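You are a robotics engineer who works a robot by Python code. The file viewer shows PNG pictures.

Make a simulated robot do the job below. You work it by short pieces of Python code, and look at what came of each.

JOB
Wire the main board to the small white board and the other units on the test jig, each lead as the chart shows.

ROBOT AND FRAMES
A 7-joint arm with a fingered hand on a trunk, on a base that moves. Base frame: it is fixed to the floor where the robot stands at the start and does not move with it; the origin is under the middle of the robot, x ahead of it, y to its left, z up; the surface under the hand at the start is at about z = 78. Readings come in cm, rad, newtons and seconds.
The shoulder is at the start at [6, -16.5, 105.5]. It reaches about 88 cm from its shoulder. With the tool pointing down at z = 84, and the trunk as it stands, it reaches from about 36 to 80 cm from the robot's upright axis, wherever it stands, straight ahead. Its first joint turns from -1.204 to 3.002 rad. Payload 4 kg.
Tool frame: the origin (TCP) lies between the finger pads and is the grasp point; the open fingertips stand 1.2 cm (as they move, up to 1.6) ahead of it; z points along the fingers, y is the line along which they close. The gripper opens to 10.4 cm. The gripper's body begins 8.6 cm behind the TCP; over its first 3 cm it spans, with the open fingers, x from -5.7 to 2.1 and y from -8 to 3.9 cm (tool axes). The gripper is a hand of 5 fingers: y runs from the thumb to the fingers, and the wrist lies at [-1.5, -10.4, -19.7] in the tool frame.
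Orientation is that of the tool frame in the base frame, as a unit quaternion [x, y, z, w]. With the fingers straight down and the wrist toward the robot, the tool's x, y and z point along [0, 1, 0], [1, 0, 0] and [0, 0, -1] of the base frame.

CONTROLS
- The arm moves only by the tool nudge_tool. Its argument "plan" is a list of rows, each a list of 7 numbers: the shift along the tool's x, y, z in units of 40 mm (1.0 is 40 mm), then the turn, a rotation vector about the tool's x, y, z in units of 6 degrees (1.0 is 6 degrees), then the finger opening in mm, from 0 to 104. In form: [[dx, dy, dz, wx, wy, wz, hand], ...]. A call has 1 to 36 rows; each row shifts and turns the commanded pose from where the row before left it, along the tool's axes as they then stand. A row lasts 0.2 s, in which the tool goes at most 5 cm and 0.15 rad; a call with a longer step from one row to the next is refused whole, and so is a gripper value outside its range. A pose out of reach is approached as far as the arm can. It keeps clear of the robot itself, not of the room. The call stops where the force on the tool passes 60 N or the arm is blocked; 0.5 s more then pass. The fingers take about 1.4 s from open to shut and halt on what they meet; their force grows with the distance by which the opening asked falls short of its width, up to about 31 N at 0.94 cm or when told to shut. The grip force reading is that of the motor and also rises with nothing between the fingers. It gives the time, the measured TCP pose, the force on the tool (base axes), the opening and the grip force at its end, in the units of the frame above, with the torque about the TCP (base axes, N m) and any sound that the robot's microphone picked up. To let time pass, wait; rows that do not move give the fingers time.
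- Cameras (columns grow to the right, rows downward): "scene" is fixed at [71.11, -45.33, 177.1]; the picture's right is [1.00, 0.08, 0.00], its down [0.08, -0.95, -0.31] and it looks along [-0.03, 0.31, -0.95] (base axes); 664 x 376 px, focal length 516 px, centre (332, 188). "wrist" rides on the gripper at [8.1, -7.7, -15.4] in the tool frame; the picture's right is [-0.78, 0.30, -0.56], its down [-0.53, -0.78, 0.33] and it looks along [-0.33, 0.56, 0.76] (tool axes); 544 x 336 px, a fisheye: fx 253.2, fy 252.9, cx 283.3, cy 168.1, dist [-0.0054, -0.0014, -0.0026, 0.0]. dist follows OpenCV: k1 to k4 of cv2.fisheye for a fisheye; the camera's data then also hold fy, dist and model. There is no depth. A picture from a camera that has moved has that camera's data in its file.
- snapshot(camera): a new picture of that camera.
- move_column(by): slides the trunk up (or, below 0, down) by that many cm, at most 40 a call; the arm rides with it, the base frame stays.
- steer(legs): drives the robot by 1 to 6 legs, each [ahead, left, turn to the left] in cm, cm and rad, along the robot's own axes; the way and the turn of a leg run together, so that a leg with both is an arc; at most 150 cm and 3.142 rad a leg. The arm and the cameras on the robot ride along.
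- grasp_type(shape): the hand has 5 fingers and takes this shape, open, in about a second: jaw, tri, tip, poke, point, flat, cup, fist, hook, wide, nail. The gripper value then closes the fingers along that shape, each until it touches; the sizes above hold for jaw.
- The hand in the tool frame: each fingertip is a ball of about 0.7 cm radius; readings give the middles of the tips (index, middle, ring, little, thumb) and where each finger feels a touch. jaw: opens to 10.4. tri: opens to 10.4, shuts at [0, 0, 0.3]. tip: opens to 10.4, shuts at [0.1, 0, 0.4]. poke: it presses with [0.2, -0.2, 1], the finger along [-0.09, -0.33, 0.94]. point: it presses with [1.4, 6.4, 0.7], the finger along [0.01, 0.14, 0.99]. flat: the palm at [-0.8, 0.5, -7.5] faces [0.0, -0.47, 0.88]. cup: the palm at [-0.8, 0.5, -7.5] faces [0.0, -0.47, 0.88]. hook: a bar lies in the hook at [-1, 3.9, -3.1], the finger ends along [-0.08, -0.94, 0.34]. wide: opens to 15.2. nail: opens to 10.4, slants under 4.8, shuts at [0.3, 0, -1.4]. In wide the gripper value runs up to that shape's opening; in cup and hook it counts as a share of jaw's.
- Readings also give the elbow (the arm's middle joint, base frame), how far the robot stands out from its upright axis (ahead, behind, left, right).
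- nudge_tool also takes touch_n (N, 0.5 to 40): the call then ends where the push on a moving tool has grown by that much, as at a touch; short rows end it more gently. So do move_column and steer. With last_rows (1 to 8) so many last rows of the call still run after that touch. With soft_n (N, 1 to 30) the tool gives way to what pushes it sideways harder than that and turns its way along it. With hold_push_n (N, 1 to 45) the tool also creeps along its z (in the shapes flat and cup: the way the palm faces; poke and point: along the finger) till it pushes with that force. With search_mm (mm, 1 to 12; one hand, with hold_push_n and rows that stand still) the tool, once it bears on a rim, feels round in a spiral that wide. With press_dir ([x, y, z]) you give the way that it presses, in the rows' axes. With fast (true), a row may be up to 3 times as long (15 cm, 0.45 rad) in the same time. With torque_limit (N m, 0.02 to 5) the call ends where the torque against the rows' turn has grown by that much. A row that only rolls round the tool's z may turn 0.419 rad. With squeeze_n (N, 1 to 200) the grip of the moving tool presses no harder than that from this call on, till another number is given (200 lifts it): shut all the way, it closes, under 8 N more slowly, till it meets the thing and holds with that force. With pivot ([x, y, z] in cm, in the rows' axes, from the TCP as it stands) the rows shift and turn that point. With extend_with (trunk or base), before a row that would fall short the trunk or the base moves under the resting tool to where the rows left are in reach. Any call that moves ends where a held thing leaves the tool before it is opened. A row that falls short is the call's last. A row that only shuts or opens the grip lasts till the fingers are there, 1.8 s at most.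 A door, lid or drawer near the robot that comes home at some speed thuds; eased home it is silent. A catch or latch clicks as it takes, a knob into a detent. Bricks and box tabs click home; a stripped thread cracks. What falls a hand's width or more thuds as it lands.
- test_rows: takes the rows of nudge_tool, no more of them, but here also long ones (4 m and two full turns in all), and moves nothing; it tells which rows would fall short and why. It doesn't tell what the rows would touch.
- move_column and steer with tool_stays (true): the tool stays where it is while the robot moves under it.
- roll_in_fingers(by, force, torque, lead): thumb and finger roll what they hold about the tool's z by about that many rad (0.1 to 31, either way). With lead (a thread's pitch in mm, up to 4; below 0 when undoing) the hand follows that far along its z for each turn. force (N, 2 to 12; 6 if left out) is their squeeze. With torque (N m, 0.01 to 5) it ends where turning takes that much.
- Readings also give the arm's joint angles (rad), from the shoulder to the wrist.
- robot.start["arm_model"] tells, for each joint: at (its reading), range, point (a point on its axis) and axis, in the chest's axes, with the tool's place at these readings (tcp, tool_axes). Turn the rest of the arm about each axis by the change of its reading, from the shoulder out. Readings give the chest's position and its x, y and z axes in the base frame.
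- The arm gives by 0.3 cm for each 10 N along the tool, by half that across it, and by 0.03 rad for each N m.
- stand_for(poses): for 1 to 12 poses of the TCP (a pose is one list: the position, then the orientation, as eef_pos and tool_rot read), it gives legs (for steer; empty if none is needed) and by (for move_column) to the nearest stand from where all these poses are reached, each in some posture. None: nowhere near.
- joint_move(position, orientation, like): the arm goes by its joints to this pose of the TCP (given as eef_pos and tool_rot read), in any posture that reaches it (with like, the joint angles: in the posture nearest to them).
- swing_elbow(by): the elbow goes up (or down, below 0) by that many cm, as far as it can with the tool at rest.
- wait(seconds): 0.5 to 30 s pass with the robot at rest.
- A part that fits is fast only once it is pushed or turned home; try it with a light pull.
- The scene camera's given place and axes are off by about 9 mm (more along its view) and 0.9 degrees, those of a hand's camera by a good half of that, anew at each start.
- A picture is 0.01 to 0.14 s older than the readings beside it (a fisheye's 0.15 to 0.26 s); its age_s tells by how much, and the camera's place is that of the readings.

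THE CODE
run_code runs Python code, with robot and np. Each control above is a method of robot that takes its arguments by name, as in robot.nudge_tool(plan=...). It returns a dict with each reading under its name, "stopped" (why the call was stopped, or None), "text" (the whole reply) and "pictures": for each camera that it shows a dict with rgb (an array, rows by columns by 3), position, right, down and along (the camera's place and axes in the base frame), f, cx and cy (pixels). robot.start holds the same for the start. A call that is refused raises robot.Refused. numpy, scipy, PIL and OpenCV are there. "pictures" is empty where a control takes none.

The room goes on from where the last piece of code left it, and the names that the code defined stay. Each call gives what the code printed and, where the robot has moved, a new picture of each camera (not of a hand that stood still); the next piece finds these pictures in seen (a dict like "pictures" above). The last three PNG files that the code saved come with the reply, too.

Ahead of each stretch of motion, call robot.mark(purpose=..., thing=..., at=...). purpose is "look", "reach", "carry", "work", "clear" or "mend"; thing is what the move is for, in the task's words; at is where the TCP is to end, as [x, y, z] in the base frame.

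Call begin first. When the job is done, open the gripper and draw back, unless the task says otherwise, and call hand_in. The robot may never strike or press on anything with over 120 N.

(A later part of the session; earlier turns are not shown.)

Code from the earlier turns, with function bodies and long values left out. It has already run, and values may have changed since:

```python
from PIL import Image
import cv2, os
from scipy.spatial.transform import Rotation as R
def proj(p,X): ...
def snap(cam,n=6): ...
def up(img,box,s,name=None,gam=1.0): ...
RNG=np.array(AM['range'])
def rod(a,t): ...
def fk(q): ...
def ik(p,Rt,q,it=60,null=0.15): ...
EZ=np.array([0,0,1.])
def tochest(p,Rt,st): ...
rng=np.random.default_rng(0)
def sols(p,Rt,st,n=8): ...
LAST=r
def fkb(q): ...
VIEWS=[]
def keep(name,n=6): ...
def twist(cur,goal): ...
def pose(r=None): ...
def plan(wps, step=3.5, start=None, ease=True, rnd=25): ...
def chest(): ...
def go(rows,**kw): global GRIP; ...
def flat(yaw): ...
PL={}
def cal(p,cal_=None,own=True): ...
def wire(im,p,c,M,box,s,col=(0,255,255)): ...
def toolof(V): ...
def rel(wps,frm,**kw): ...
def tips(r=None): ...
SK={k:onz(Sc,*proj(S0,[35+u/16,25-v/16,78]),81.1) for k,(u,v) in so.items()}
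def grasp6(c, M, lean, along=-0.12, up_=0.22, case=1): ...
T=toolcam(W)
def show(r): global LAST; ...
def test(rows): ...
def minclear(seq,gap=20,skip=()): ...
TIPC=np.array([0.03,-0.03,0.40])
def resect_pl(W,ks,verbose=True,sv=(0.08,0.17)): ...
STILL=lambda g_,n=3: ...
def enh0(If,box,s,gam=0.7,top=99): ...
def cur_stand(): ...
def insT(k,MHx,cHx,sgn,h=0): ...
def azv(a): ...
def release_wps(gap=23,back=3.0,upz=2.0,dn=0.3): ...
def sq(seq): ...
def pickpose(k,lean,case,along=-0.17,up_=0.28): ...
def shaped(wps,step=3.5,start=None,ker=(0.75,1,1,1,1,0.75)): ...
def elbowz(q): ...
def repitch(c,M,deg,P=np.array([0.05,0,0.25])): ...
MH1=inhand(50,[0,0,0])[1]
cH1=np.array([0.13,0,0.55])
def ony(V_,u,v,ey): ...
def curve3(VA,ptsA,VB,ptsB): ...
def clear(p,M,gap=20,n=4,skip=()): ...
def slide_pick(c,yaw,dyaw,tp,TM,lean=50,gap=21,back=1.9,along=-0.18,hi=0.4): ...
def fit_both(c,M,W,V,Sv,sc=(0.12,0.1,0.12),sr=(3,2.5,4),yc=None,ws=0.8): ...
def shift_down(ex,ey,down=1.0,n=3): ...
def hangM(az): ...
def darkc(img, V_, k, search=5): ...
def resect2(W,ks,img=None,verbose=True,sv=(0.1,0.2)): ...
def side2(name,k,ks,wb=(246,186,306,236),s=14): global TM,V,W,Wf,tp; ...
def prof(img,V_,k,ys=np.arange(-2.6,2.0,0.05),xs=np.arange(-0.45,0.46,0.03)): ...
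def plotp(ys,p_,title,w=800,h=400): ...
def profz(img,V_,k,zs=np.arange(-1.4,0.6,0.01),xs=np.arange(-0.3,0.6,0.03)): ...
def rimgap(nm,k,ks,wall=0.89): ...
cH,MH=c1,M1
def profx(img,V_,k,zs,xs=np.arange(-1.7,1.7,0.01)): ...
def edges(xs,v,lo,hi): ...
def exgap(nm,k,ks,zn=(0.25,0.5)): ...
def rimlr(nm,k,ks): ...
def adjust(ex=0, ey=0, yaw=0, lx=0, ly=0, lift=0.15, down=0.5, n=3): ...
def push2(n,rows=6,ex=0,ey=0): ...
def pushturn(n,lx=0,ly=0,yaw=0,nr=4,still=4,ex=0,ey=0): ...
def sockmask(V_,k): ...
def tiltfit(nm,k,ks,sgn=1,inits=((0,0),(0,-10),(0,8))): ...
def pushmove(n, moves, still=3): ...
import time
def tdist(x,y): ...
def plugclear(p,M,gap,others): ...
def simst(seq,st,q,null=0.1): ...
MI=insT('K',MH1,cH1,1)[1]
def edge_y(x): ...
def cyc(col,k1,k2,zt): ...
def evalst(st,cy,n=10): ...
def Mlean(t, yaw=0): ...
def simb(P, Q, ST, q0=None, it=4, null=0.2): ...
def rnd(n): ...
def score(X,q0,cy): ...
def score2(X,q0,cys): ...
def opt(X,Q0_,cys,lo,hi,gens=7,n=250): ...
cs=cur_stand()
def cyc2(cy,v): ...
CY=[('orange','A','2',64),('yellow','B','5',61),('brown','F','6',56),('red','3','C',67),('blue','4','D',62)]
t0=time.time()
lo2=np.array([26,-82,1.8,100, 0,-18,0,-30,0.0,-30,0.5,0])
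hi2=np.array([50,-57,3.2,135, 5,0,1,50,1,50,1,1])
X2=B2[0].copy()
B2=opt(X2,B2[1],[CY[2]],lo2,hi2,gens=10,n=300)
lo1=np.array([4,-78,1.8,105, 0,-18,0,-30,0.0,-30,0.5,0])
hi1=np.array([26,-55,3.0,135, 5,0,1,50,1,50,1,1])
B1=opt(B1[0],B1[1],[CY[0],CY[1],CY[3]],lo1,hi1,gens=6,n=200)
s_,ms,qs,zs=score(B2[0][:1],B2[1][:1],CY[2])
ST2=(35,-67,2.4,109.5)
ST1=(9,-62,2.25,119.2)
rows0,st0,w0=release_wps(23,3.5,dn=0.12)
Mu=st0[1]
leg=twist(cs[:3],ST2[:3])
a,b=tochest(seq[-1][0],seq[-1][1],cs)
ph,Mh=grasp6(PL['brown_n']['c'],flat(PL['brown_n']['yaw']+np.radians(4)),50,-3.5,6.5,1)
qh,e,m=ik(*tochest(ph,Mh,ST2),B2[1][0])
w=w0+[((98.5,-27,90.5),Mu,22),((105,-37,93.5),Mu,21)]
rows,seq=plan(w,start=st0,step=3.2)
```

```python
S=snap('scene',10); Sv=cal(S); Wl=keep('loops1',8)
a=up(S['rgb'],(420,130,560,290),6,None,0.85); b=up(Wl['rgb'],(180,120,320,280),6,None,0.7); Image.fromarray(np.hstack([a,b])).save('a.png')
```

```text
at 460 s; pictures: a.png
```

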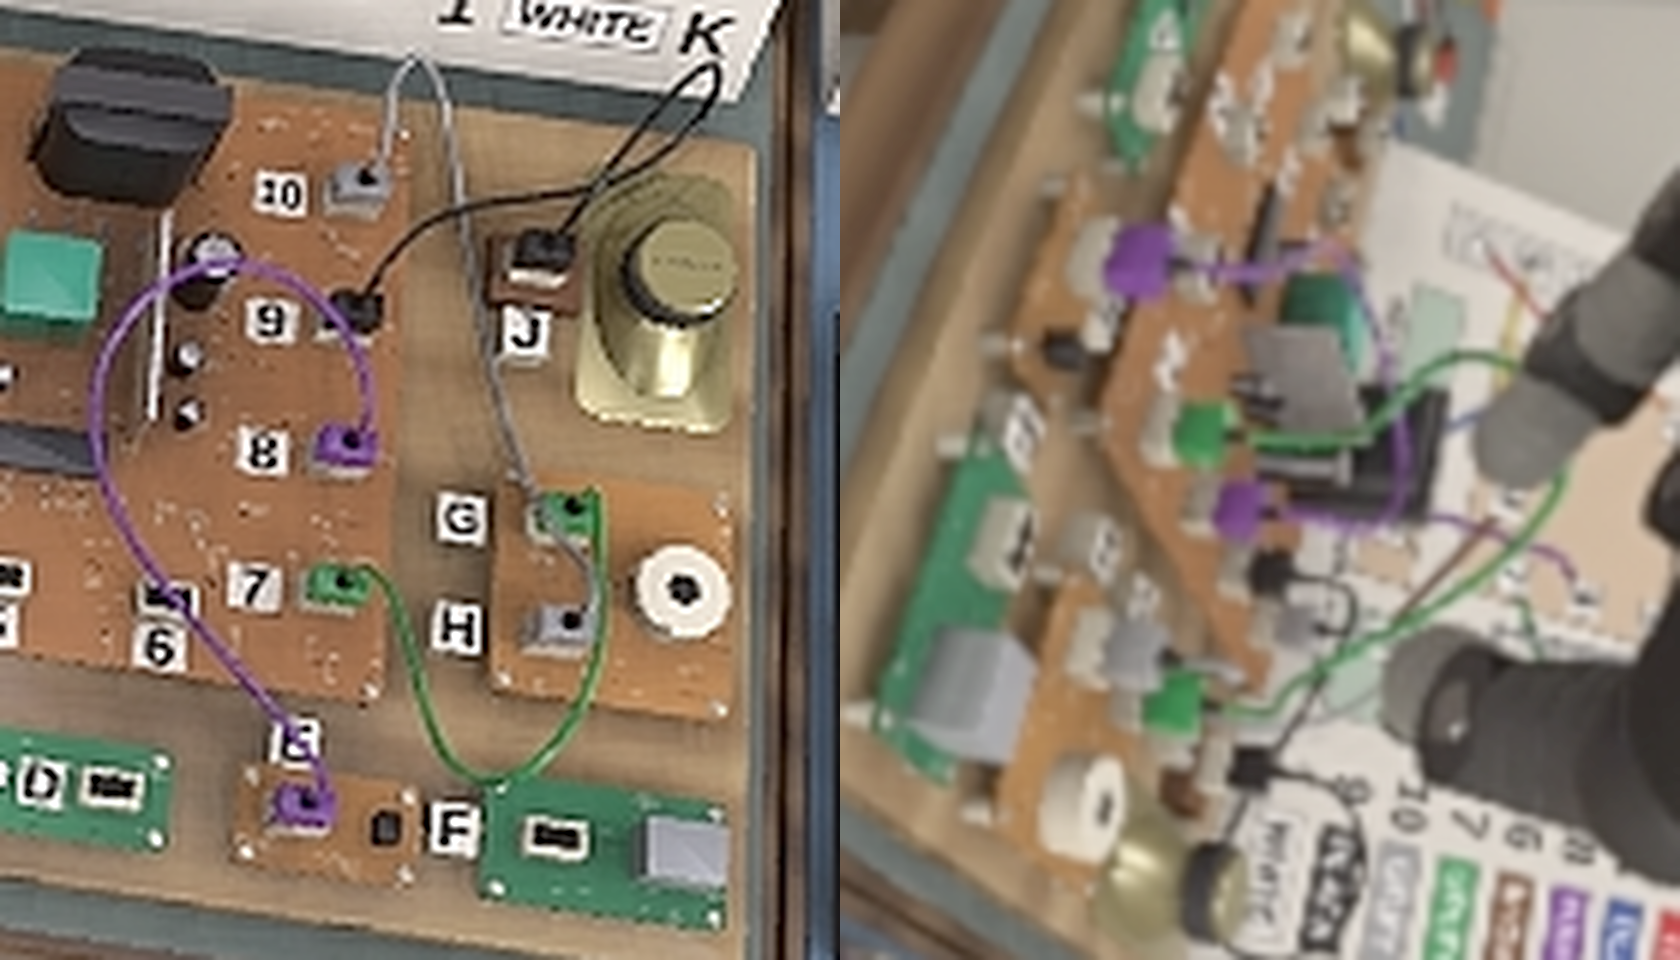

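```python
robot.mark(purpose="reach",thing="brown lead's near plug",at=[float(v) for v in pickpose('brown_n',50,1)[0]])
r=robot.steer(legs=[twist(cur_stand()[:3],ST2[:3])]); show(r); print(cur_stand(), r['stands out'])
```

```text
t 463.0 p [41.32, -28.22, 93.61] F [1.4, -1.5, -0.7] grip 0.0 q [0.43, 2.08, -1.89, 2.24, 0.78, 0.85, -1.02]  
(33.3, -66.49, 2.402, 124.77) [24.0, 24.0, 24.0, 54.2]
at 463 s; pictures: scene, wrist
```

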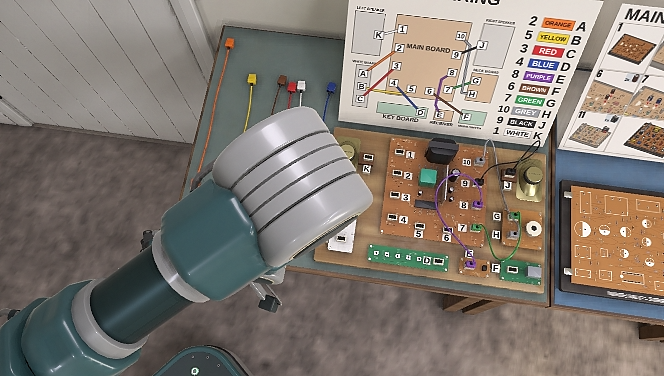

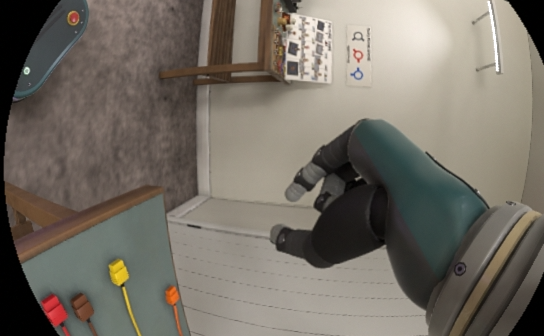

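```python
cs=cur_stand(); dz=cs[3]-109.5; q0=np.array(LAST['joint angles']); c_,C_=chest()
pj=ph+EZ*dz
for qh,m in sols(pj,Mh,cs,30):
    P=[];Z=[]
    for t in np.linspace(0,1,21):
        p_,M_,ps,ax=fk(q0*(1-t)+qh*t); P.append(C_@p_+c_); Z.append(min((C_@ps[i]+c_)[2] for i in(3,4,5,6)))
    P=np.array(P); d=pj-P[0]; tt=np.clip((P-P[0])@d/(d@d),0,1); print(np.round(qh,2),round(m,2),'dev %.0f'%np.linalg.norm(P-P[0]-tt[:,None]*d,axis=1).max(),'minz %.0f'%P[:,2].min(),'arm minz %.0f'%min(Z),'ymax %.0f'%P[:,1].max())
    s_,ms,qs,zs=score(np.r_[cs[:3],109.5,B2[0][0,4:]][None],qh[None],CY[2]); print('     cycle %.2f at %d'%(ms.min(),ms.argmin()))
```

```text
[ 1.6   0.09  1.92  1.64  0.47  1.27 -2.44] 0.49 dev 64 minz 94 arm minz 104 ymax -17
     cycle -1.00 at 24
[ 1.15  0.03  1.48  1.64 -2.19 -1.59  0.33] 0.42 dev 64 minz 93 arm minz 103 ymax -0
     cycle 0.34 at 41
[-0.58  2.17 -0.39  1.64 -1.02  1.66 -1.25] 0.35 dev 4 minz 94 arm minz 104 ymax -17
     cycle -1.00 at 21
[-0.55  2.12 -0.37  1.64  2.08 -1.7   1.92] 0.31 dev 15 minz 87 arm minz 103 ymax -15
     cycle -1.00 at 21
at 463 s; pictures: none, as the robot has not moved
```

```python
for null in (0.0,0.03,0.2):
    for (st,B,cy) in ((np.r_[cs[:3],109.5],B2,CY[2]),(np.array(ST1),B1,CY[0]),(np.array(ST1),B1,CY[1]),(np.array(ST1),B1,CY[3])):
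        P,Q=cyc2(cy,B[0][0,4:]); ms,qs,zs=simb(P[None],Q[None],st[None],B[1][:1],null=null); print(null,cy[0],'%.2f at %d'%(ms.min(),ms.argmin()),np.round(qs[0,ms.argmin()],1),'end',np.round(qs[0,-1],1))
# posture change: one middle waypoint in joint space
qh=min((q for q,m in sols(pj,Mh,cs,30)),key=lambda q:np.abs(q-B2[1][0]).sum()); print(qh)
def tcpw(Qs):
    P,M,ps,ax=fkb(Qs); return P@C_.T+c_,ps@C_.T+c_
def seg(qa,qb,n=9):
    t=np.linspace(0,1,n)[None,:,None]; Qs=qa[:,None]*(1-t)+qb[:,None]*t; P,ps=tcpw(Qs.reshape(-1,7)); return P.reshape(len(qa),n,3),ps.reshape(len(qa),n,7,3)
def cost(qm):
    n=len(qm); A,pa=seg(np.tile(q0,(n,1)),qm); B,pb=seg(qm,np.tile(qh,(n,1))); P=np.concatenate([A,B],1); L=np.linalg.norm(np.diff(P,axis=1),axis=2).sum(1)
    low=np.clip(93-P[...,2].min(1),0,None)+np.clip(100-np.concatenate([pa,pb],1)[:,:,3:,2].min((1,2)),0,None)
    return L+10*low+5*(np.abs(qm-q0).max(1)+np.abs(qh-qm).max(1))+200*np.clip(0.15-np.minimum(qm-RNG[:,0],RNG[:,1]-qm).min(1),0,None)
mu=(q0+qh)/2; sg=np.ones(7)
for g_ in range(25):
    Y=mu+rng.normal(0,1,(1500,7))*sg; c=cost(Y); e=Y[np.argsort(c)[:60]]; mu=e.mean(0); sg=e.std(0)*1.15+0.005
qm=mu; print(np.round(qm,2),cost(qm[None])); print(np.round(seg(q0[None],qm[None])[0][0]),np.round(seg(qm[None],qh[None])[0][0]))
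```

```text
0.0 brown -0.31 at 63 [ 2.3  0.8  2.6  1.6 -0.7  1.4 -1.4] end [ 2.3  0.8  2.6  1.6 -0.7  1.4 -1.4]
0.0 orange 0.28 at 51 [ 1.9  1.6  2.3  0.9 -0.7 -0.4 -1.1] end [ 1.2  0.3  1.9  1.1 -2.4 -1.4  0.8]
0.0 yellow 0.29 at 51 [ 1.8  1.7  2.3  0.9 -0.9 -0.6 -1. ] end [ 1.1  0.3  1.9  1.4 -2.2 -1.2  0.5]
0.0 red 0.30 at 30 [ 1.8  1.5  2.3  1.1 -0.6 -0.6 -1.1] end [ 1.1  0.5  2.   1.3 -2.3 -1.1  0.5]
0.03 brown 0.33 at 41 [ 2.5  2.2  1.3  0.6 -0.3 -0.8 -1. ] end [ 1.4  0.1  1.8  1.6 -2.5 -1.4  0.6]
0.03 orange 0.38 at 0 [ 0.9  0.3  1.5  1.1 -2.  -1.6  0.6] end [ 1.2  0.3  1.9  1.1 -2.4 -1.4  0.8]
0.03 yellow 0.45 at 30 [ 1.9  1.3  2.1  1.6 -0.4 -0.9 -1.3] end [ 1.2  0.3  2.   1.4 -2.3 -1.1  0.6]
0.03 red 0.44 at 30 [ 2.   1.5  2.1  1.1 -0.6 -0.6 -1.1] end [ 1.1  0.5  2.   1.3 -2.4 -1.   0.5]
0.2 brown 0.34 at 41 [ 2.4  2.2  1.5  0.6 -0.5 -0.7 -1.1] end [ 1.3  0.1  1.6  1.6 -2.3 -1.5  0.5]
0.2 orange -0.08 at 57 [ 2.   0.8  1.9  1.6 -1.8 -0.3 -0.1] end [ 1.1  0.3  1.7  1.1 -2.2 -1.5  0.6]
0.2 yellow 0.44 at 41 [ 2.5  2.1  1.8  1.  -0.4 -0.9 -1.6] end [ 1.1  0.3  1.8  1.4 -2.2 -1.2  0.5]
0.2 red -0.07 at 63 [ 2.1  1.2  2.6  1.3 -1.1  1.2 -1.6] end [ 2.1  1.2  2.6  1.3 -1.1  1.2 -1.6]
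[ 1.12  0.04  1.45  1.64 -2.16 -1.62  0.31]
[-0.96  1.61  0.05  0.54  0.46  1.37 -2.63] [152.39]
[[ 41. -28.  94.]
 [ 43. -21.  93.]
 [ 43. -13.  93.]
 [ 41.  -7.  95.]
 [ 41.  -1.  97.]
 [ 41.   3.  99.]
 [ 43.   7. 102.]
 [ 47.  10. 104.]
 [ 53.  11. 107.]] [[ 53.  11. 107.]
 [ 55.  16. 104.]
 [ 56.  21. 104.]
 [ 59.  24. 108.]
 [ 64.  23. 112.]
 [ 71.  16. 113.]
 [ 72.   5. 108.]
 [ 65.  -7. 102.]
 [ 52. -17. 100.]]
at 463 s; pictures: none, as the robot has not moved
```

```python
def swivel(q,sgn,n=200,st=0.04):
    p_,M_=fk(q)[:2]; out=[q]; prev=None
    for i in range(n):
        P,M,ps,ax=fk(q); J=np.vstack([np.cross(ax,P-ps).T/30,ax.T]); v=np.linalg.svd(J)[2][-1]
        if prev is None: v=v*sgn*np.sign(v[2])
        elif v@prev<0: v=-v
        prev=v; q2=q+v*st
        if (q2<RNG[:,0]+0.03).any() or (q2>RNG[:,1]-0.03).any(): break
        q,e,m=ik(p_,M_,q2,it=4,null=0); out.append(q)
    return np.array(out)
for s in(1,-1):
    o=swivel(q0,s); print(s,len(o))
    for q in o[::max(1,len(o)//9)]: print(np.round(q,2),np.round(elbowz(q)))
print('from target')
for s in(1,-1):
    o=swivel(qh,s); print(s,len(o))
    for q in o[::max(1,len(o)//4)]: print(np.round(q,2),np.round(elbowz(q)))
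```

```text
1 53
[ 0.43  2.08 -1.89  2.24  0.78  0.85 -1.02] [ 66. -32. 138.]
[ 0.29  2.06 -1.8   2.24  0.85  0.9  -1.08] [ 65. -31. 138.]
[ 0.14  2.04 -1.71  2.24  0.91  0.96 -1.14] [ 63. -29. 138.]
[-0.    2.04 -1.62  2.24  0.97  1.01 -1.19] [ 62. -27. 138.]
[-0.15  2.04 -1.52  2.24  1.02  1.07 -1.24] [ 60. -26. 138.]
[-0.3   2.04 -1.43  2.24  1.07  1.14 -1.28] [ 58. -25. 138.]
[-0.45  2.06 -1.33  2.24  1.12  1.2  -1.31] [ 57. -23. 137.]
[-0.61  2.08 -1.24  2.24  1.16  1.27 -1.35] [ 55. -22. 137.]
[-0.76  2.11 -1.15  2.24  1.2   1.35 -1.38] [ 52. -20. 136.]
[-0.9   2.15 -1.08  2.24  1.25  1.44 -1.41] [ 50. -19. 135.]
[-1.05  2.19 -1.01  2.24  1.29  1.54 -1.44] [ 48. -18. 133.]
-1 58
[ 0.43  2.08 -1.89  2.24  0.78  0.85 -1.02] [ 66. -32. 138.]
[ 0.59  2.11 -1.98  2.24  0.67  0.79 -0.93] [ 68. -35. 137.]
[ 0.74  2.14 -2.06  2.24  0.56  0.74 -0.82] [ 69. -37. 137.]
[ 0.87  2.19 -2.12  2.24  0.43  0.69 -0.7 ] [ 71. -39. 136.]
[ 0.99  2.23 -2.17  2.24  0.29  0.66 -0.56] [ 72. -41. 134.]
[ 1.1   2.28 -2.21  2.24  0.14  0.64 -0.42] [ 73. -44. 133.]
[ 1.2   2.33 -2.24  2.24 -0.02  0.64 -0.27] [ 73. -46. 132.]
[ 1.29  2.38 -2.25  2.24 -0.17  0.65 -0.13] [ 74. -48. 130.]
[ 1.38  2.44 -2.27  2.24 -0.33  0.67  0.02] [ 74. -50. 128.]
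[ 1.47  2.5  -2.27  2.24 -0.48  0.71  0.16] [ 74. -52. 126.]
from target
1 32
[ 1.12  0.04  1.45  1.64 -2.16 -1.62  0.31] [ 20. -27. 110.]
[ 1.28  0.03  1.61  1.64 -2.31 -1.48  0.42] [ 19. -26. 115.]
[ 1.44  0.05  1.76  1.64 -2.48 -1.37  0.54] [ 18. -25. 120.]
[ 1.59  0.09  1.9   1.64 -2.65 -1.28  0.68] [ 19. -24. 125.]
-1 18
[ 1.12  0.04  1.45  1.64 -2.16 -1.62  0.31] [ 20. -27. 110.]
[ 1.04  0.05  1.38  1.64 -2.09 -1.69  0.27] [ 21. -28. 108.]
[ 0.96  0.07  1.3   1.64 -2.02 -1.77  0.23] [ 23. -28. 106.]
[ 0.88  0.09  1.22  1.64 -1.95 -1.85  0.19] [ 24. -29. 104.]
[ 0.8   0.13  1.15  1.64 -1.88 -1.94  0.16] [ 26. -29. 102.]
at 463 s; pictures: none, as the robot has not moved
```

```python
def costN(Y,qa,qb,n=8,full=False):
    B=len(Y); Wq=np.concatenate([np.tile(qa,(B,1,1)),Y.reshape(B,-1,7),np.tile(qb,(B,1,1))],1); L=0; low=0; T_=0; Ps=[]
    for i in range(Wq.shape[1]-1):
        P,ps=seg(Wq[:,i],Wq[:,i+1],n); Ps.append(P); L=L+np.linalg.norm(np.diff(P,axis=1),axis=2).sum(1)+0.3*np.linalg.norm(np.diff(ps[:,:,5],axis=1),axis=2).sum(1)
        low=low+np.clip(93-P[...,2].min(1),0,None)+np.clip(100-ps[:,:,3:,2].min((1,2)),0,None)+np.clip(P[...,1].max(1)-0,0,None)+np.clip(P[...,0].max(1)-72,0,None); T_=T_+np.abs(Wq[:,i+1]-Wq[:,i]).max(1)
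    lim=np.clip(0.12-np.minimum(Wq[:,1:-1]-RNG[:,0],RNG[:,1]-Wq[:,1:-1]).min((1,2)),0,None)
    return Ps if full else L+10*low+6*T_+300*lim
t0=time.time(); res=[]
for nw in (1,1,1,2,2,2,2):
    mu=np.concatenate([q0+(qh-q0)*(i+1)/(nw+1) for i in range(nw)])+rng.normal(0,0.7,7*nw); Cv=np.eye(7*nw)*0.8
    for g_ in range(35):
        Y=rng.multivariate_normal(mu,Cv,700); c=costN(Y,q0,qh); e=Y[np.argsort(c)[:70]]; D=e-mu; Cv=0.5*Cv+0.5*(D.T@D/len(e)); mu=e.mean(0)
    res.append((float(costN(mu[None],q0,qh)[0]),mu)); print(nw,round(res[-1][0]),np.round(mu,2),[np.round(p[0,-1]).tolist() for p in costN(mu[None],q0,qh,full=True)])
print(time.time()-t0)
```

```text
1 204 [ 0.09  0.83  0.58  2.39  0.83 -1.89 -1.09] [[33.0, -9.0, 112.0], [52.0, -17.0, 100.0]]
1 216 [-0.27  1.08  0.02  2.26 -0.54  0.01 -1.31] [[10.0, -18.0, 116.0], [52.0, -17.0, 100.0]]
1 205 [ 0.71  0.07  0.83  2.39 -0.65 -1.85 -1.19] [[46.0, -9.0, 111.0], [52.0, -17.0, 100.0]]
2 145 [-0.3   2.36 -0.59  2.38  1.24 -0.39 -1.21  0.02  0.88 -0.06  2.11 -0.24 -1.89 -0.59] [[39.0, -17.0, 96.0], [40.0, -4.0, 102.0], [52.0, -17.0, 100.0]]
2 145 [-0.29  2.35 -0.57  2.39  1.23 -0.41 -1.22  0.03  0.88 -0.06  2.12 -0.24 -1.89 -0.58] [[39.0, -17.0, 96.0], [39.0, -4.0, 102.0], [52.0, -17.0, 100.0]]
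2 145 [-0.28  2.35 -0.58  2.39  1.24 -0.42 -1.3   0.02  0.88 -0.05  2.12 -0.23 -1.89 -0.57] [[39.0, -16.0, 96.0], [39.0, -4.0, 102.0], [52.0, -17.0, 100.0]]
2 145 [-0.28  2.36 -0.59  2.38  1.24 -0.4  -1.23  0.02  0.88 -0.06  2.11 -0.23 -1.89 -0.6 ] [[39.0, -16.0, 96.0], [40.0, -4.0, 102.0], [52.0, -17.0, 100.0]]
28.291271448135376
at 463 s; pictures: none, as the robot has not moved
```

```python
mu=min(res,key=lambda r:r[0])[1]; WQ=[mu[:7],mu[7:],qh]
for P in costN(mu[None],q0,qh,n=7,full=True): print(np.round(P[0]).tolist())
for q in WQ:
    p_,M_,ps,ax=fk(q); Mw=C_@M_; print(np.round(C_@p_+c_,1),'z',np.round(Mw[:,2],2),'y',np.round(Mw[:,1],2),'elbow',np.round(elbowz(q)),'wrist',np.round(C_@ps[5]+c_))
```

```text
[[41.0, -28.0, 94.0], [42.0, -25.0, 93.0], [42.0, -22.0, 93.0], [42.0, -19.0, 93.0], [42.0, -18.0, 94.0], [41.0, -17.0, 95.0], [39.0, -17.0, 96.0]]
[[39.0, -17.0, 96.0], [37.0, -13.0, 95.0], [34.0, -9.0, 96.0], [32.0, -5.0, 98.0], [33.0, -2.0, 101.0], [36.0, -1.0, 103.0], [40.0, -4.0, 102.0]]
[[40.0, -4.0, 102.0], [44.0, 0.0, 112.0], [52.0, -1.0, 116.0], [58.0, -5.0, 115.0], [60.0, -10.0, 109.0], [58.0, -14.0, 104.0], [52.0, -17.0, 100.0]]
[ 39.5 -16.8  96. ] z [ 0.04  0.71 -0.7 ] y [-0.11 -0.7  -0.71] elbow [ 51. -27. 147.] wrist [ 38. -23. 117.]
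[ 39.6  -3.8 102.1] z [ 0.87  0.47 -0.14] y [-0.46  0.71 -0.53] elbow [ 56. -29. 103.] wrist [ 27. -20. 112.]
[ 52.3 -17.5 100.4] z [ 0.03 -0.77 -0.64] y [ 1.    0.04 -0.  ] elbow [ 20. -27. 110.] wrist [ 41.  -4. 114.]
at 463 s; pictures: none, as the robot has not moved
```

```python
def jmove(q):
    c_,C_=chest(); p_,M_,ps,ax=fk(q)
    r=robot.joint_move(position=[float(v) for v in C_@p_+c_],orientation=[float(v) for v in R.from_matrix(C_@M_).as_quat()],like=[float(v) for v in q]); show(r)
    return np.abs(np.array(r['joint angles'])-q).max()
for q in WQ:
    d=jmove(q); print('off',round(d,2))
    if d>0.45 or LAST['stopped']: break
print(cur_stand())
```

```text
t 466.1 p [39.4, -16.82, 96.11] F [0.2, -0.7, -0.3] grip 0.1 q [-0.26, 2.34, -0.6, 2.4, 1.24, -0.42, -1.22]  
off 0.04
t 469.6 p [39.48, -3.67, 102.02] F [-0.9, -0.2, 0.2] grip 0.1 q [0.02, 0.89, -0.06, 2.12, -0.25, -1.89, -0.58]  
off 0.01
t 472.6 p [52.23, -17.3, 100.36] F [0.1, 0.0, 0.0] grip 0.1 q [1.09, 0.04, 1.42, 1.66, -2.13, -1.64, 0.29]  
off 0.04
(33.28, -66.51, 2.402, 124.61)
at 473 s; pictures: scene, wrist
```

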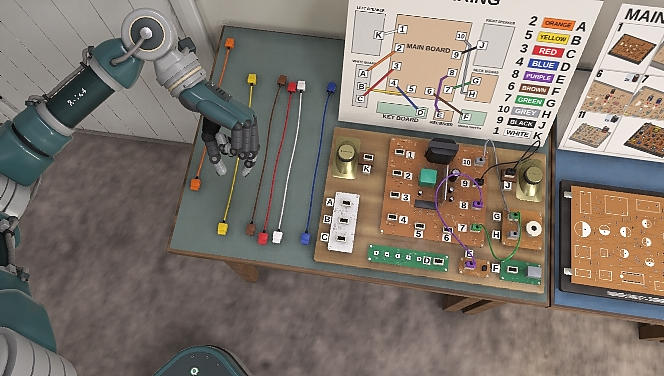

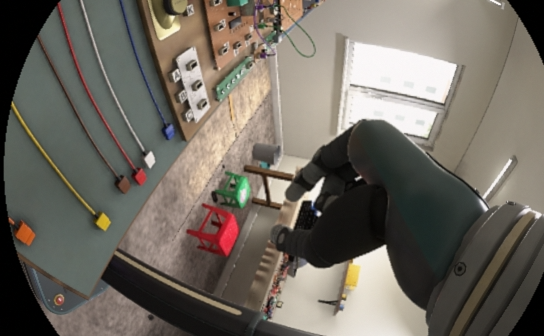

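```python
r=robot.move_column(by=109.5-cur_stand()[3]); show(r); print(cur_stand())
W=keep('b1',8); S=snap('scene',6); Sv=cal(S)
ks=['yellow_n','brown_n','red_n','white_n','blue_n']
V=resect_pl(W,ks); tp,TM=toolof(V); print('tool-reading',tp-pose()[0])
tl=[]
for k in ks:
    u,v=proj(V,PL[k]['c']).astype(int); bx=(u-22,v-22,u+22,v+22); im=up(W['rgb'],bx,8,None,0.7).copy(); wire(im,V,PL[k]['c'],flat(PL[k]['yaw']),bx,8); tl.append(im)
Image.fromarray(np.hstack(tl)).save('a.png')
```

```text
t 475.0 p [52.26, -17.3, 85.46] F [-0.5, 0.6, -0.8] grip 0.0 q [1.09, 0.04, 1.43, 1.66, -2.13, -1.64, 0.29]  
(33.28, -66.51, 2.402, 109.84)
resect  yellow_n(-0.2,0.1|12) brown_n(-0.4,-0.1|12) red_n(-0.3,-0.6|11) white_n(-0.0,-0.4|12) blue_n(-0.1,-1.0|13) 
  x [-0.    0.01  0.08 -0.1   0.02  0.04] res [0.3 0.3 0.2 0.1 0.5]
tool-reading [ 0.01 -0.08 -0.01]
at 475 s; pictures: scene, wrist, a.png
```

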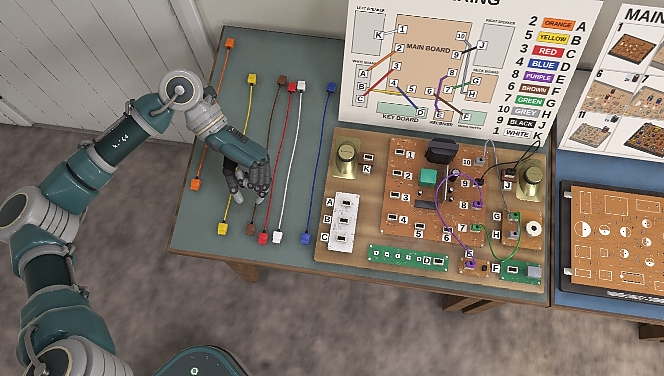

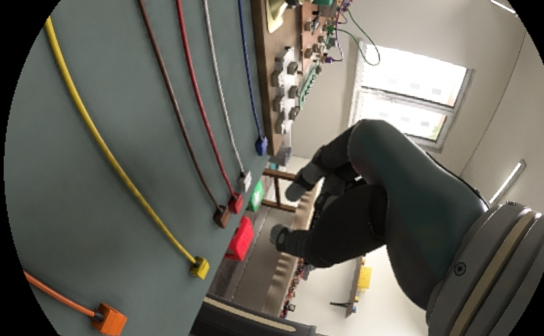

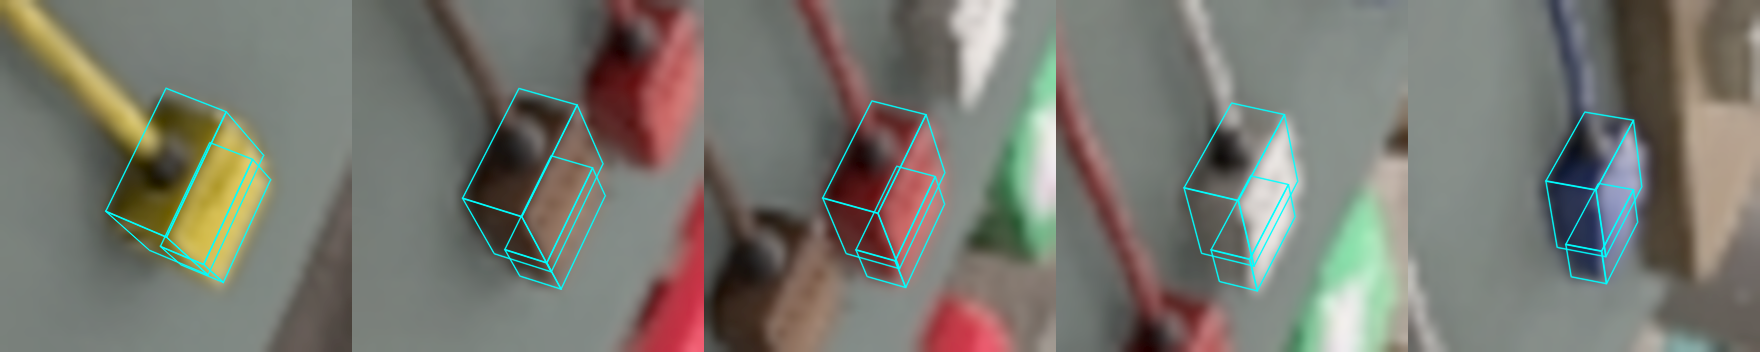

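```python
def pick1(c,yaw,tp,TM,dyaw=0,side_=0,gap=20,along=-0.15,lean=50,hi=0.45,back=1.3,uph=0.9):
    global cH,MH
    off=pose()[0]-tp; Mp=flat(yaw); pb,M=grasp6(c+Mp[:,1]*side_,flat(yaw+np.radians(dyaw)),lean,along,hi,1); pa=pb-Mp[:,0]*back+EZ*uph; pc=pb-EZ*(hi+0.3)
    r=go(rel([(pa,M,gap)],(tp,TM),step=2.2))
    rows=rel([(pb,M,gap)],(pose()[0]-off,pose()[1]),step=0.5,ease=False,rnd=2)+plan([(pc,M,gap)],start=(pb,M,gap),step=0.15,ease=False)[0]
    r=go(rows,touch_n=2.2); p,Mm=pose(); p=p-off; loc=Mp.T@(p+Mm@TIPC-c); print('tips mid in plug frame',loc,'touch',r.get('touch'))
    cH=Mm.T@(c-p); MH=Mm.T@Mp; return loc
k='brown_n'; print(flat(PL[k]['yaw'])[:,1])
pick1(PL[k]['c'],PL[k]['yaw'],tp,TM,dyaw=3,side_=-0.05)
W=keep('b2',6); S=snap('scene',4); Sv=cal(S); u,v=proj(Sv,PL[k]['c']).astype(int)
im=enh0(W['rgb'],(240,170,320,250),8,0.8); wire(im,T,cH,MH,(240,170,320,250),8); b=up(S['rgb'],(u-20,v-22,u+20,v+18),16,None,0.8)
Image.fromarray(np.hstack([im,b])).save('a.png')
```

```text
[ 1.   -0.03  0.  ]
t 476.4 p [52.04, -19.66, 80.1] F [-0.5, -0.4, 0.0] grip 0.0 q [1.0, -0.01, 1.5, 1.68, -2.04, -1.61, 0.37]  
t 478.2 p [52.11, -20.73, 79.08] F [-0.6, -0.2, 0.0] grip 0.1 q [0.98, -0.04, 1.52, 1.71, -2.02, -1.6, 0.37]  STOP stopped in row 6: the force on the tool changed by as much a
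tips mid in plug frame [-0.23 -0.01  0.22] touch None
at 478 s; pictures: scene, wrist, a.png
```

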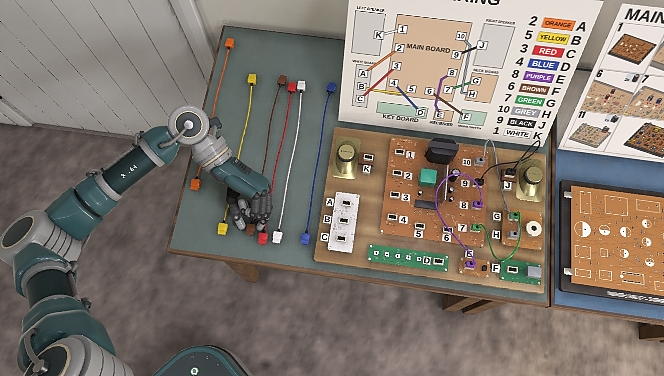

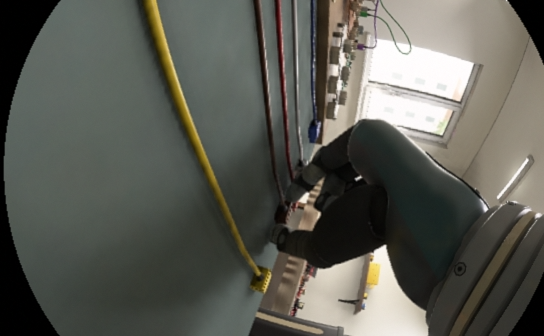

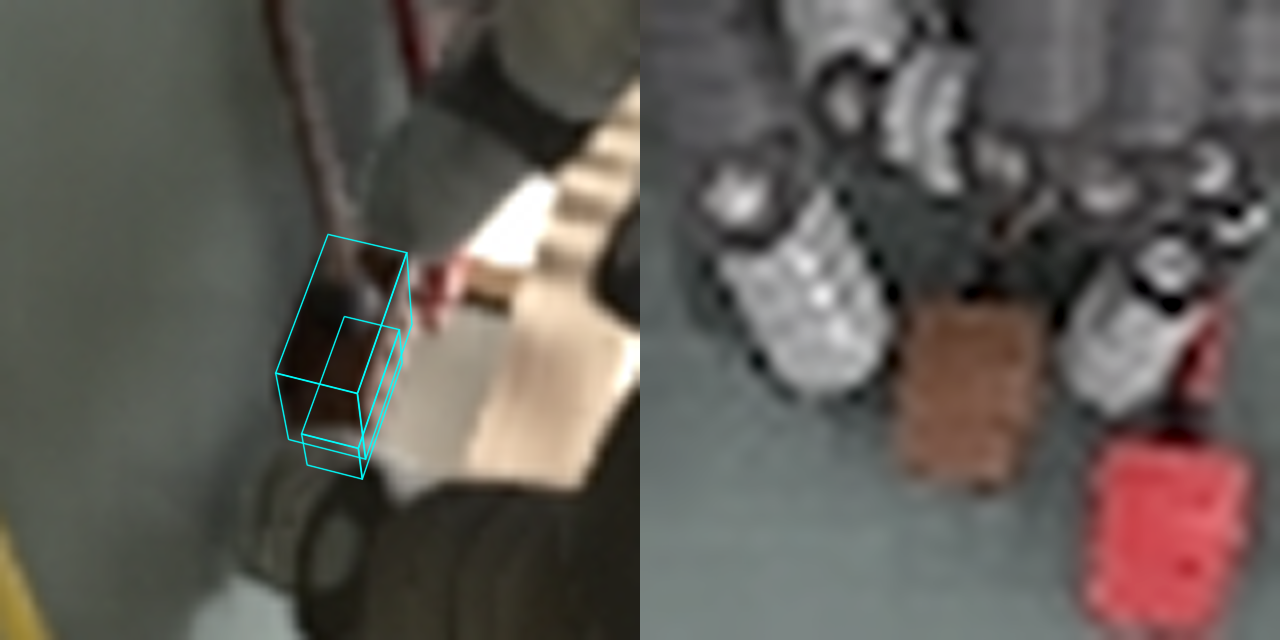

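```python
r=go([[0,0,0,0,0,0,0]]+STILL(0,2),squeeze_n=12.5); tips()
W=keep('b3',6); S=snap('scene',4); Sv=cal(S); u,v=proj(Sv,PL[k]['c']).astype(int)
im=enh0(W['rgb'],(240,170,320,250),8,0.6); wire(im,T,cH,MH,(240,170,320,250),8); b=up(S['rgb'],(u-20,v-22,u+20,v+18),16,None,0.8)
Image.fromarray(np.hstack([im,b])).save('a.png'); print(cH,MH)
```

```text
t 479.8 p [52.09, -20.72, 79.09] F [-0.2, -0.3, 0.1] grip 5.6 q [0.98, -0.04, 1.52, 1.71, -2.02, -1.6, 0.37]  
tips [0.07, 1.21, 0.38] [-0.1, -1.45, 0.3] touch [[0.1, 0.77, 0.54], None, None, None, [-0.03, -0.9, 0.32]]
[ 0.05 -0.03  0.72] [[-0.64 -0.03 -0.76]
 [-0.05  1.   -0.  ]
 [ 0.76  0.04 -0.64]]
at 480 s; pictures: scene, wrist, a.png
```

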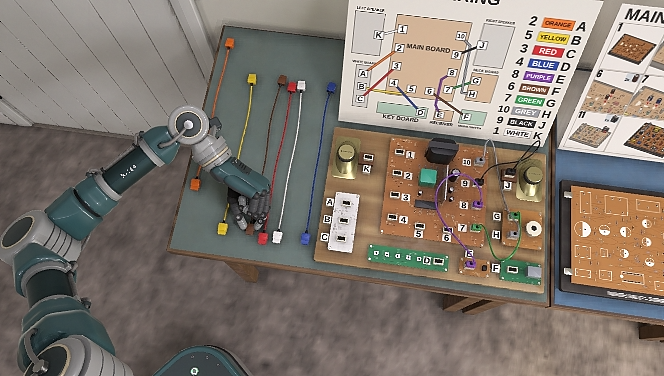

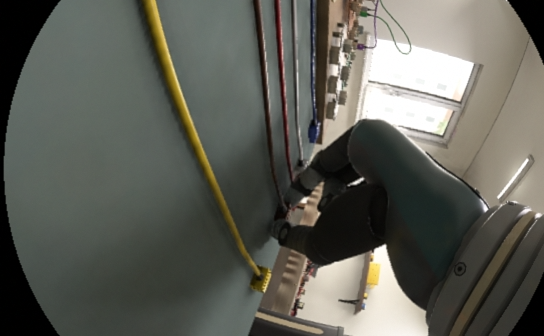

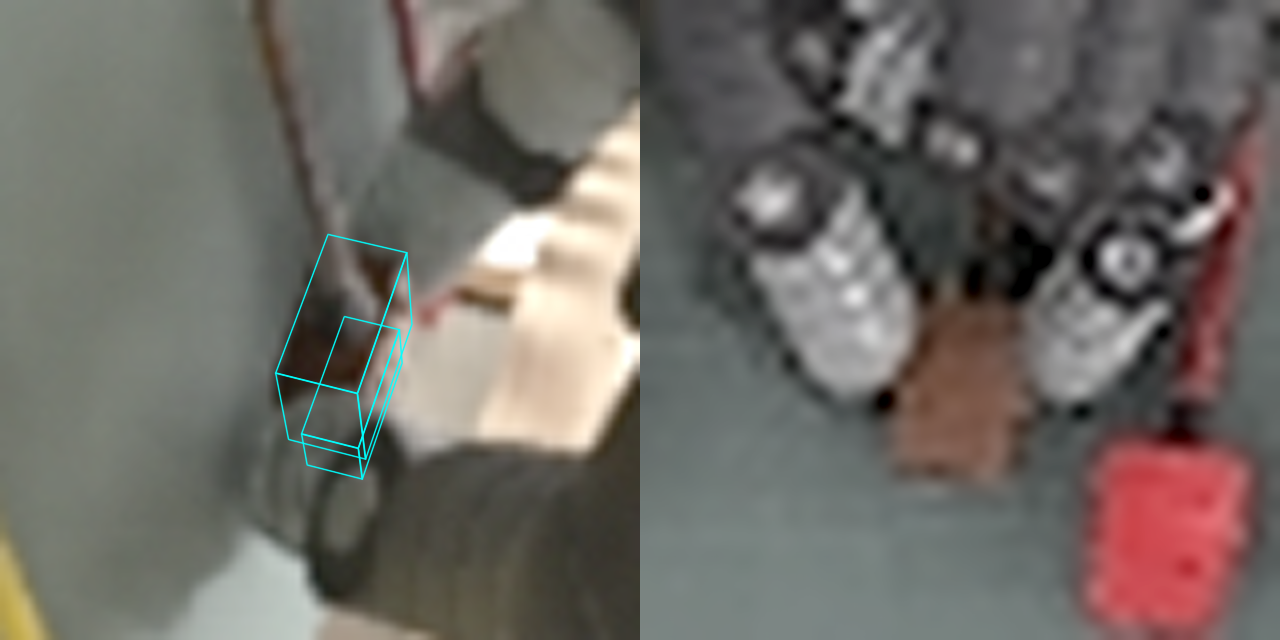

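```python
Sv=cal(S0:=snap('scene',8)); Vl=cal(Wl,own=False)
sp=lambda x,y:(420+x/6-0.42,130+y/6-0.42); wp=lambda x,y:(180+(x-840)/6-0.42,120+y/6-0.42)
print('purple'); PUR=curve3(Sv,[sp(*p) for p in [(318,765),(270,705),(200,630),(140,550),(100,460),(103,370),(160,290),(240,263),(320,300),(365,370)]],Vl,[wp(*p) for p in [(1190,265),(1260,265),(1320,255),(1355,280),(1385,350),(1405,430),(1400,500),(1370,522),(1290,517)]])
print('green'); GRE=curve3(Sv,[sp(*p) for p in [(385,590),(410,670),(440,745),(490,780),(560,745),(597,650),(597,550)]],Vl,[wp(*p) for p in [(1250,440),(1340,440),(1400,400),(1460,358),(1520,362),(1565,420),(1560,490),(1490,565),(1400,625),(1310,680),(1250,712)]])
```

```text
purple
[ 92.98 -25.15  86.15] [-0.  0.  0.  0.]
[ 91.83 -23.23  85.05] [-0.  0.  0.  0.]
[ 90.32 -20.42  82.35] [-0.  0.  0.  0.]
[ 88.6  -17.77  81.45] [-0.  0.  0.  0.]
[ 86.92 -15.58  83.53] [-0.  0.  0.  0.]
[ 86.83 -12.86  84.18] [-0.  0.  0.  0.]
[ 88.37 -10.38  85.  ] [-0.1  0.1  0.   0.1]
[90.73 -9.48 85.57] [ 0. -0. -0. -0.]
[ 93.25 -10.39  85.28] [-0.  0.  0.  0.]
[ 94.48 -12.74  85.73] [-0.2  0.1  0.1  0.2]
green
[ 95.15 -19.52  85.45] [ 0. -0. -0. -0.]
[ 94.9  -22.78  88.93] [ 0. -0. -0. -0.]
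[ 95.41 -25.13  90.18] [ 0.3 -0.2 -0.1 -0.5]
[ 98.05 -25.09  85.83] [-0.  0.  0.  0.]
[ 97.8  -25.5   92.88] [ 0. -0. -0. -0.]
[ 99.49 -22.29  91.02] [-0.  0.  0.  0.]
[101.03 -18.14  86.78] [ 0. -0. -0. -0.]
at 480 s; pictures: none, as the robot has not moved
```

```python
Wb=[w_ for w_ in VIEWS if w_['name']=='b1'][0]; Vb=cal(Wb,own=False); bx=(285,0,395,80)
im=up(Wb['rgb'],bx,12,None,0.8).copy()
for X in PUR: cv2.circle(im,tuple(((proj(Vb,X)+0.5-bx[:2])*12).astype(int)),5,(255,0,255),-1)
for X in GRE: cv2.circle(im,tuple(((proj(Vb,X)+0.5-bx[:2])*12).astype(int)),5,(0,255,0),-1)
for k_ in ['E','8','6','7','D','5']: cv2.putText(im,k_,tuple(((proj(Vb,SK[k_])+0.5-bx[:2])*12).astype(int)),0,1,(0,255,255),2)
Image.fromarray(im).save('a.png')
```

```text
at 480 s; pictures: a.png
```

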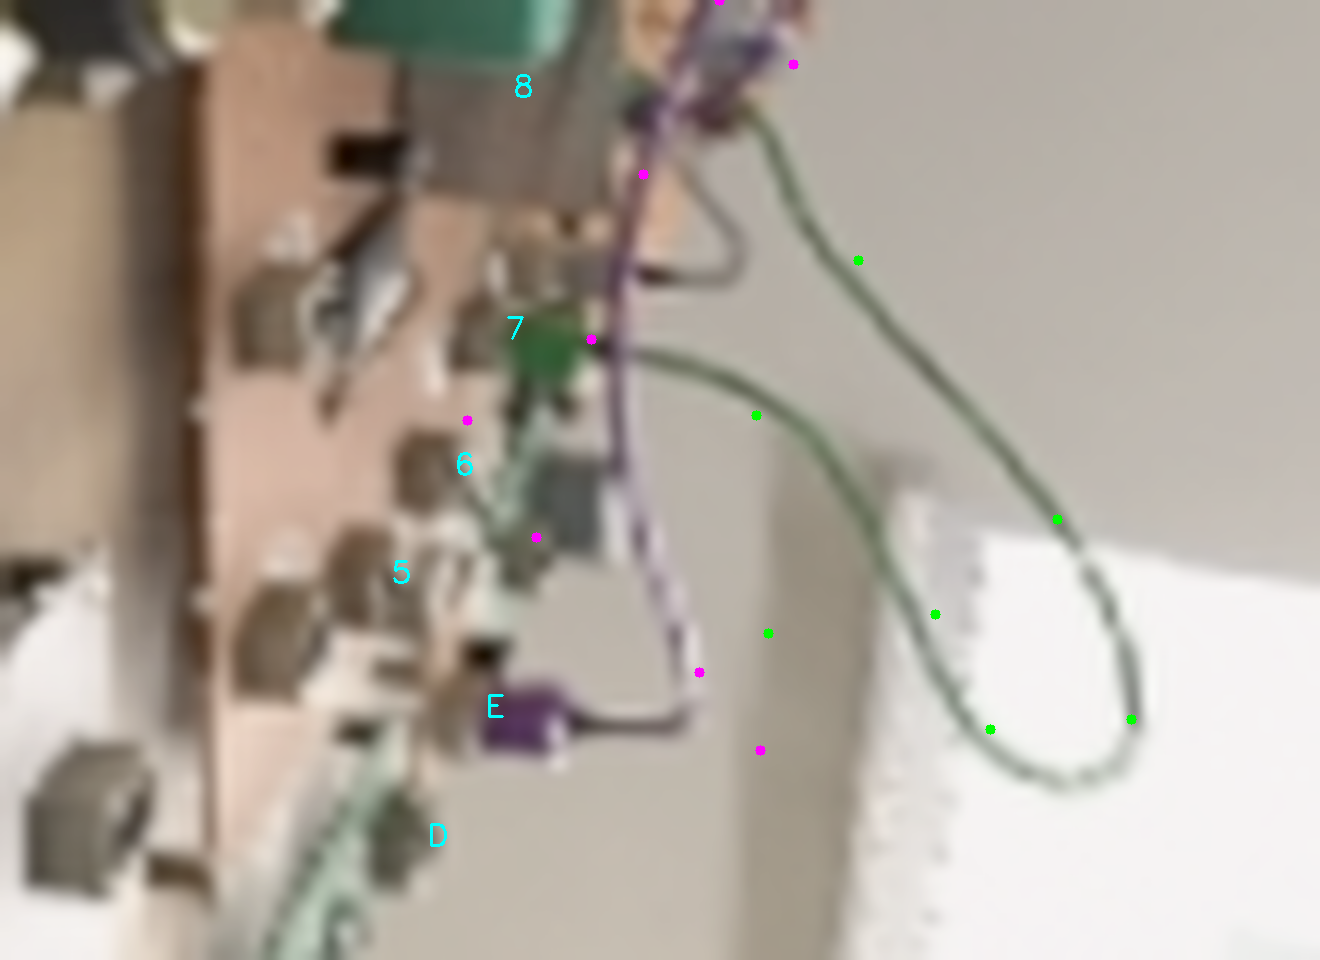

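```python
def simq2(seq,null=0.03,q=None):
    c,C=chest(); q=np.array(LAST['joint angles']) if q is None else q; out=[]
    for P,N_,g in seq:
        q,e,m=ik(C.T@(P-c),C.T@N_,q,it=12,null=null); out.append((q,e,m))
    return out
def sq2(seq,null=0.03,q=None):
    o=simq2(seq,null,q); m=[x[2] for x in o]; i=int(np.argmin(m)); print('n',len(seq),'min %.2f at %d'%(m[i],i),np.round(o[i][0],2),'end %.2f'%m[-1],np.round(o[-1][0],2),'err %.2f'%max(x[1] for x in o),'min|q6| %.2f'%min(abs(x[0][5]) for x in o),'elbow z %.0f'%min(elbowz(x[0])[2] for x in o)); return o
p0,M0=pose()
for yA,tA,wA,tB,wB in ((-8,0.2,0,0.3,-15),(-5,0.3,10,0.3,-10),(-10,0.1,0,0.2,-20),(-3,0.4,15,0.4,-15)):
    w1=[(p0+[0,0.3,2],M0,0),(p0+[1,(yA+21)*0.6,17],Mlean(tA/2,wA/2),0),((56,yA,110.5),Mlean(tA,wA),0),((64,-37,110.5),Mlean(tB,wB),0)]
    w2=[((80,-38,104),Mlean(0.5,-35),0),((85,-35,92),Mlean(0.75,-25),0),((85.5,-25,85),MI,0),(insT('6',MH1,cH1,1,0.8)[0],MI,0)]
    rows,seq=shaped(w1+w2,step=3.5); print(yA,tA,wA,tB,wB); o=sq2(seq); o=sq2(seq,0.0)
```

```text
-8 0.2 0 0.3 -15
n 40 min 0.24 at 10 [ 1.49  0.3   1.12  1.43 -2.29 -1.77  0.27] end 0.69 [ 2.02  1.17  1.68  1.82 -0.52 -0.98 -0.91] err 0.00 min|q6| 0.86 elbow z 91
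n 40 min 0.22 at 10 [ 1.47  0.32  1.1   1.43 -2.27 -1.79  0.26] end 0.69 [ 2.03  1.17  1.68  1.82 -0.52 -0.98 -0.91] err 0.00 min|q6| 0.85 elbow z 91
-5 0.3 10 0.3 -10
n 41 min 0.34 at 22 [ 1.68  0.5   0.91  2.17 -2.23 -1.3  -0.23] end 0.69 [ 2.01  1.17  1.69  1.82 -0.52 -0.99 -0.91] err 0.00 min|q6| 0.87 elbow z 91
n 41 min 0.33 at 10 [ 1.48  0.27  1.09  1.48 -2.15 -1.68  0.24] end 0.69 [ 2.02  1.17  1.68  1.82 -0.52 -0.98 -0.91] err 0.00 min|q6| 0.85 elbow z 91
-10 0.1 0 0.2 -20
n 39 min 0.21 at 10 [ 1.47  0.32  1.13  1.42 -2.37 -1.79  0.19] end 0.69 [ 1.97  1.17  1.71  1.82 -0.51 -0.99 -0.89] err 0.00 min|q6| 0.90 elbow z 91
n 39 min 0.20 at 10 [ 1.46  0.33  1.11  1.42 -2.35 -1.81  0.17] end 0.69 [ 1.99  1.17  1.7   1.82 -0.51 -0.99 -0.9 ] err 0.00 min|q6| 0.87 elbow z 91
-3 0.4 15 0.4 -15
n 42 min 0.31 at 23 [ 1.72  0.5   0.88  2.2  -2.19 -1.3  -0.17] end 0.69 [ 2.03  1.17  1.67  1.82 -0.52 -0.98 -0.92] err 0.00 min|q6| 0.85 elbow z 91
n 42 min 0.31 at 23 [ 1.71  0.51  0.88  2.2  -2.19 -1.3  -0.17] end 0.69 [ 2.03  1.17  1.67  1.82 -0.52 -0.98 -0.92] err 0.00 min|q6| 0.84 elbow z 91
at 480 s; pictures: none, as the robot has not moved
```

```python
yA,tA,wA,tB,wB=(-6,0.25,5,0.3,-12)
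w1=[(p0+[0,0.3,2],M0,0),(p0+[1,(yA+21)*0.6,17],Mlean(tA/2,wA/2),0),((56,yA,110.5),Mlean(tA,wA),0),((64,-37,110.5),Mlean(tB,wB),0)]
rows,seq=shaped(w1,step=3.5); o=sq2(seq)
if test(rows):
    robot.mark(purpose="carry",thing="brown lead's first plug to socket 6",at=[float(v) for v in insT('6',MH1,cH1,1,0.8)[0]])
    r=go(rows); tips()
```

```text
n 25 min 0.29 at 10 [ 1.49  0.28  1.12  1.43 -2.23 -1.72  0.28] end 0.30 [ 1.67  0.44  0.85  2.21 -2.32 -1.32 -0.3 ] err 0.00 min|q6| 1.32 elbow z 91
t 485.2 p [64.11, -36.88, 110.5] F [0.4, 0.2, -0.4] grip 5.7 q [1.7, 0.44, 0.84, 2.2, -2.34, -1.31, -0.3]  
tips [0.13, 1.3, 0.47] [0.1, -1.43, 0.3] touch [[0.08, 0.79, 0.45], None, None, None, [0.05, -0.79, 0.27]]
at 486 s; pictures: scene, wrist
```

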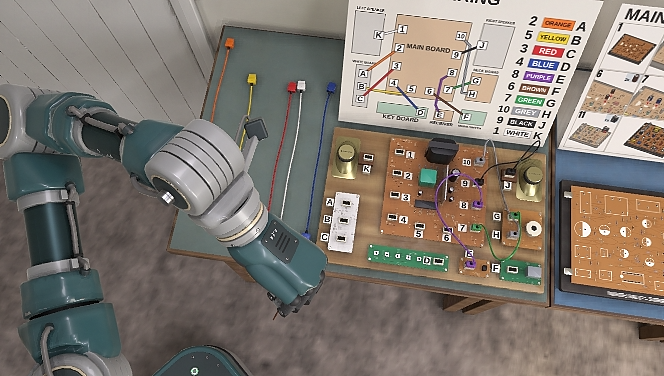

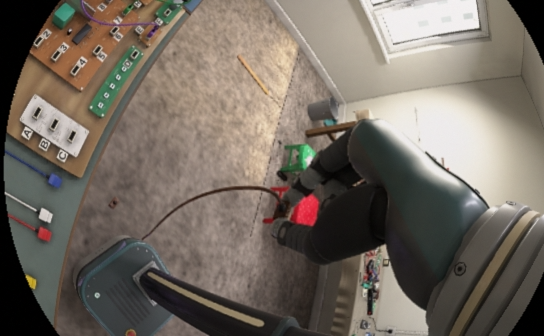

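```python
W=keep('b4',6); S=snap('scene',4); Sv=cal(S); V=cal(W,own=False)
a=up(W['rgb'],(80,160,330,290),6,None,0.7); Image.fromarray(a).save('a.png'); print(W['sd'])
for P in ([65,-33,81],[64,-37,81]): print(proj(V,np.array(P,float)),proj(Sv,np.array(P,float)))
```

```text
3.120680992273649
[117.39 192.06] [310.19 292.32]
[136.72 206.51] [302.4 314.4]
at 491 s; pictures: a.png
```

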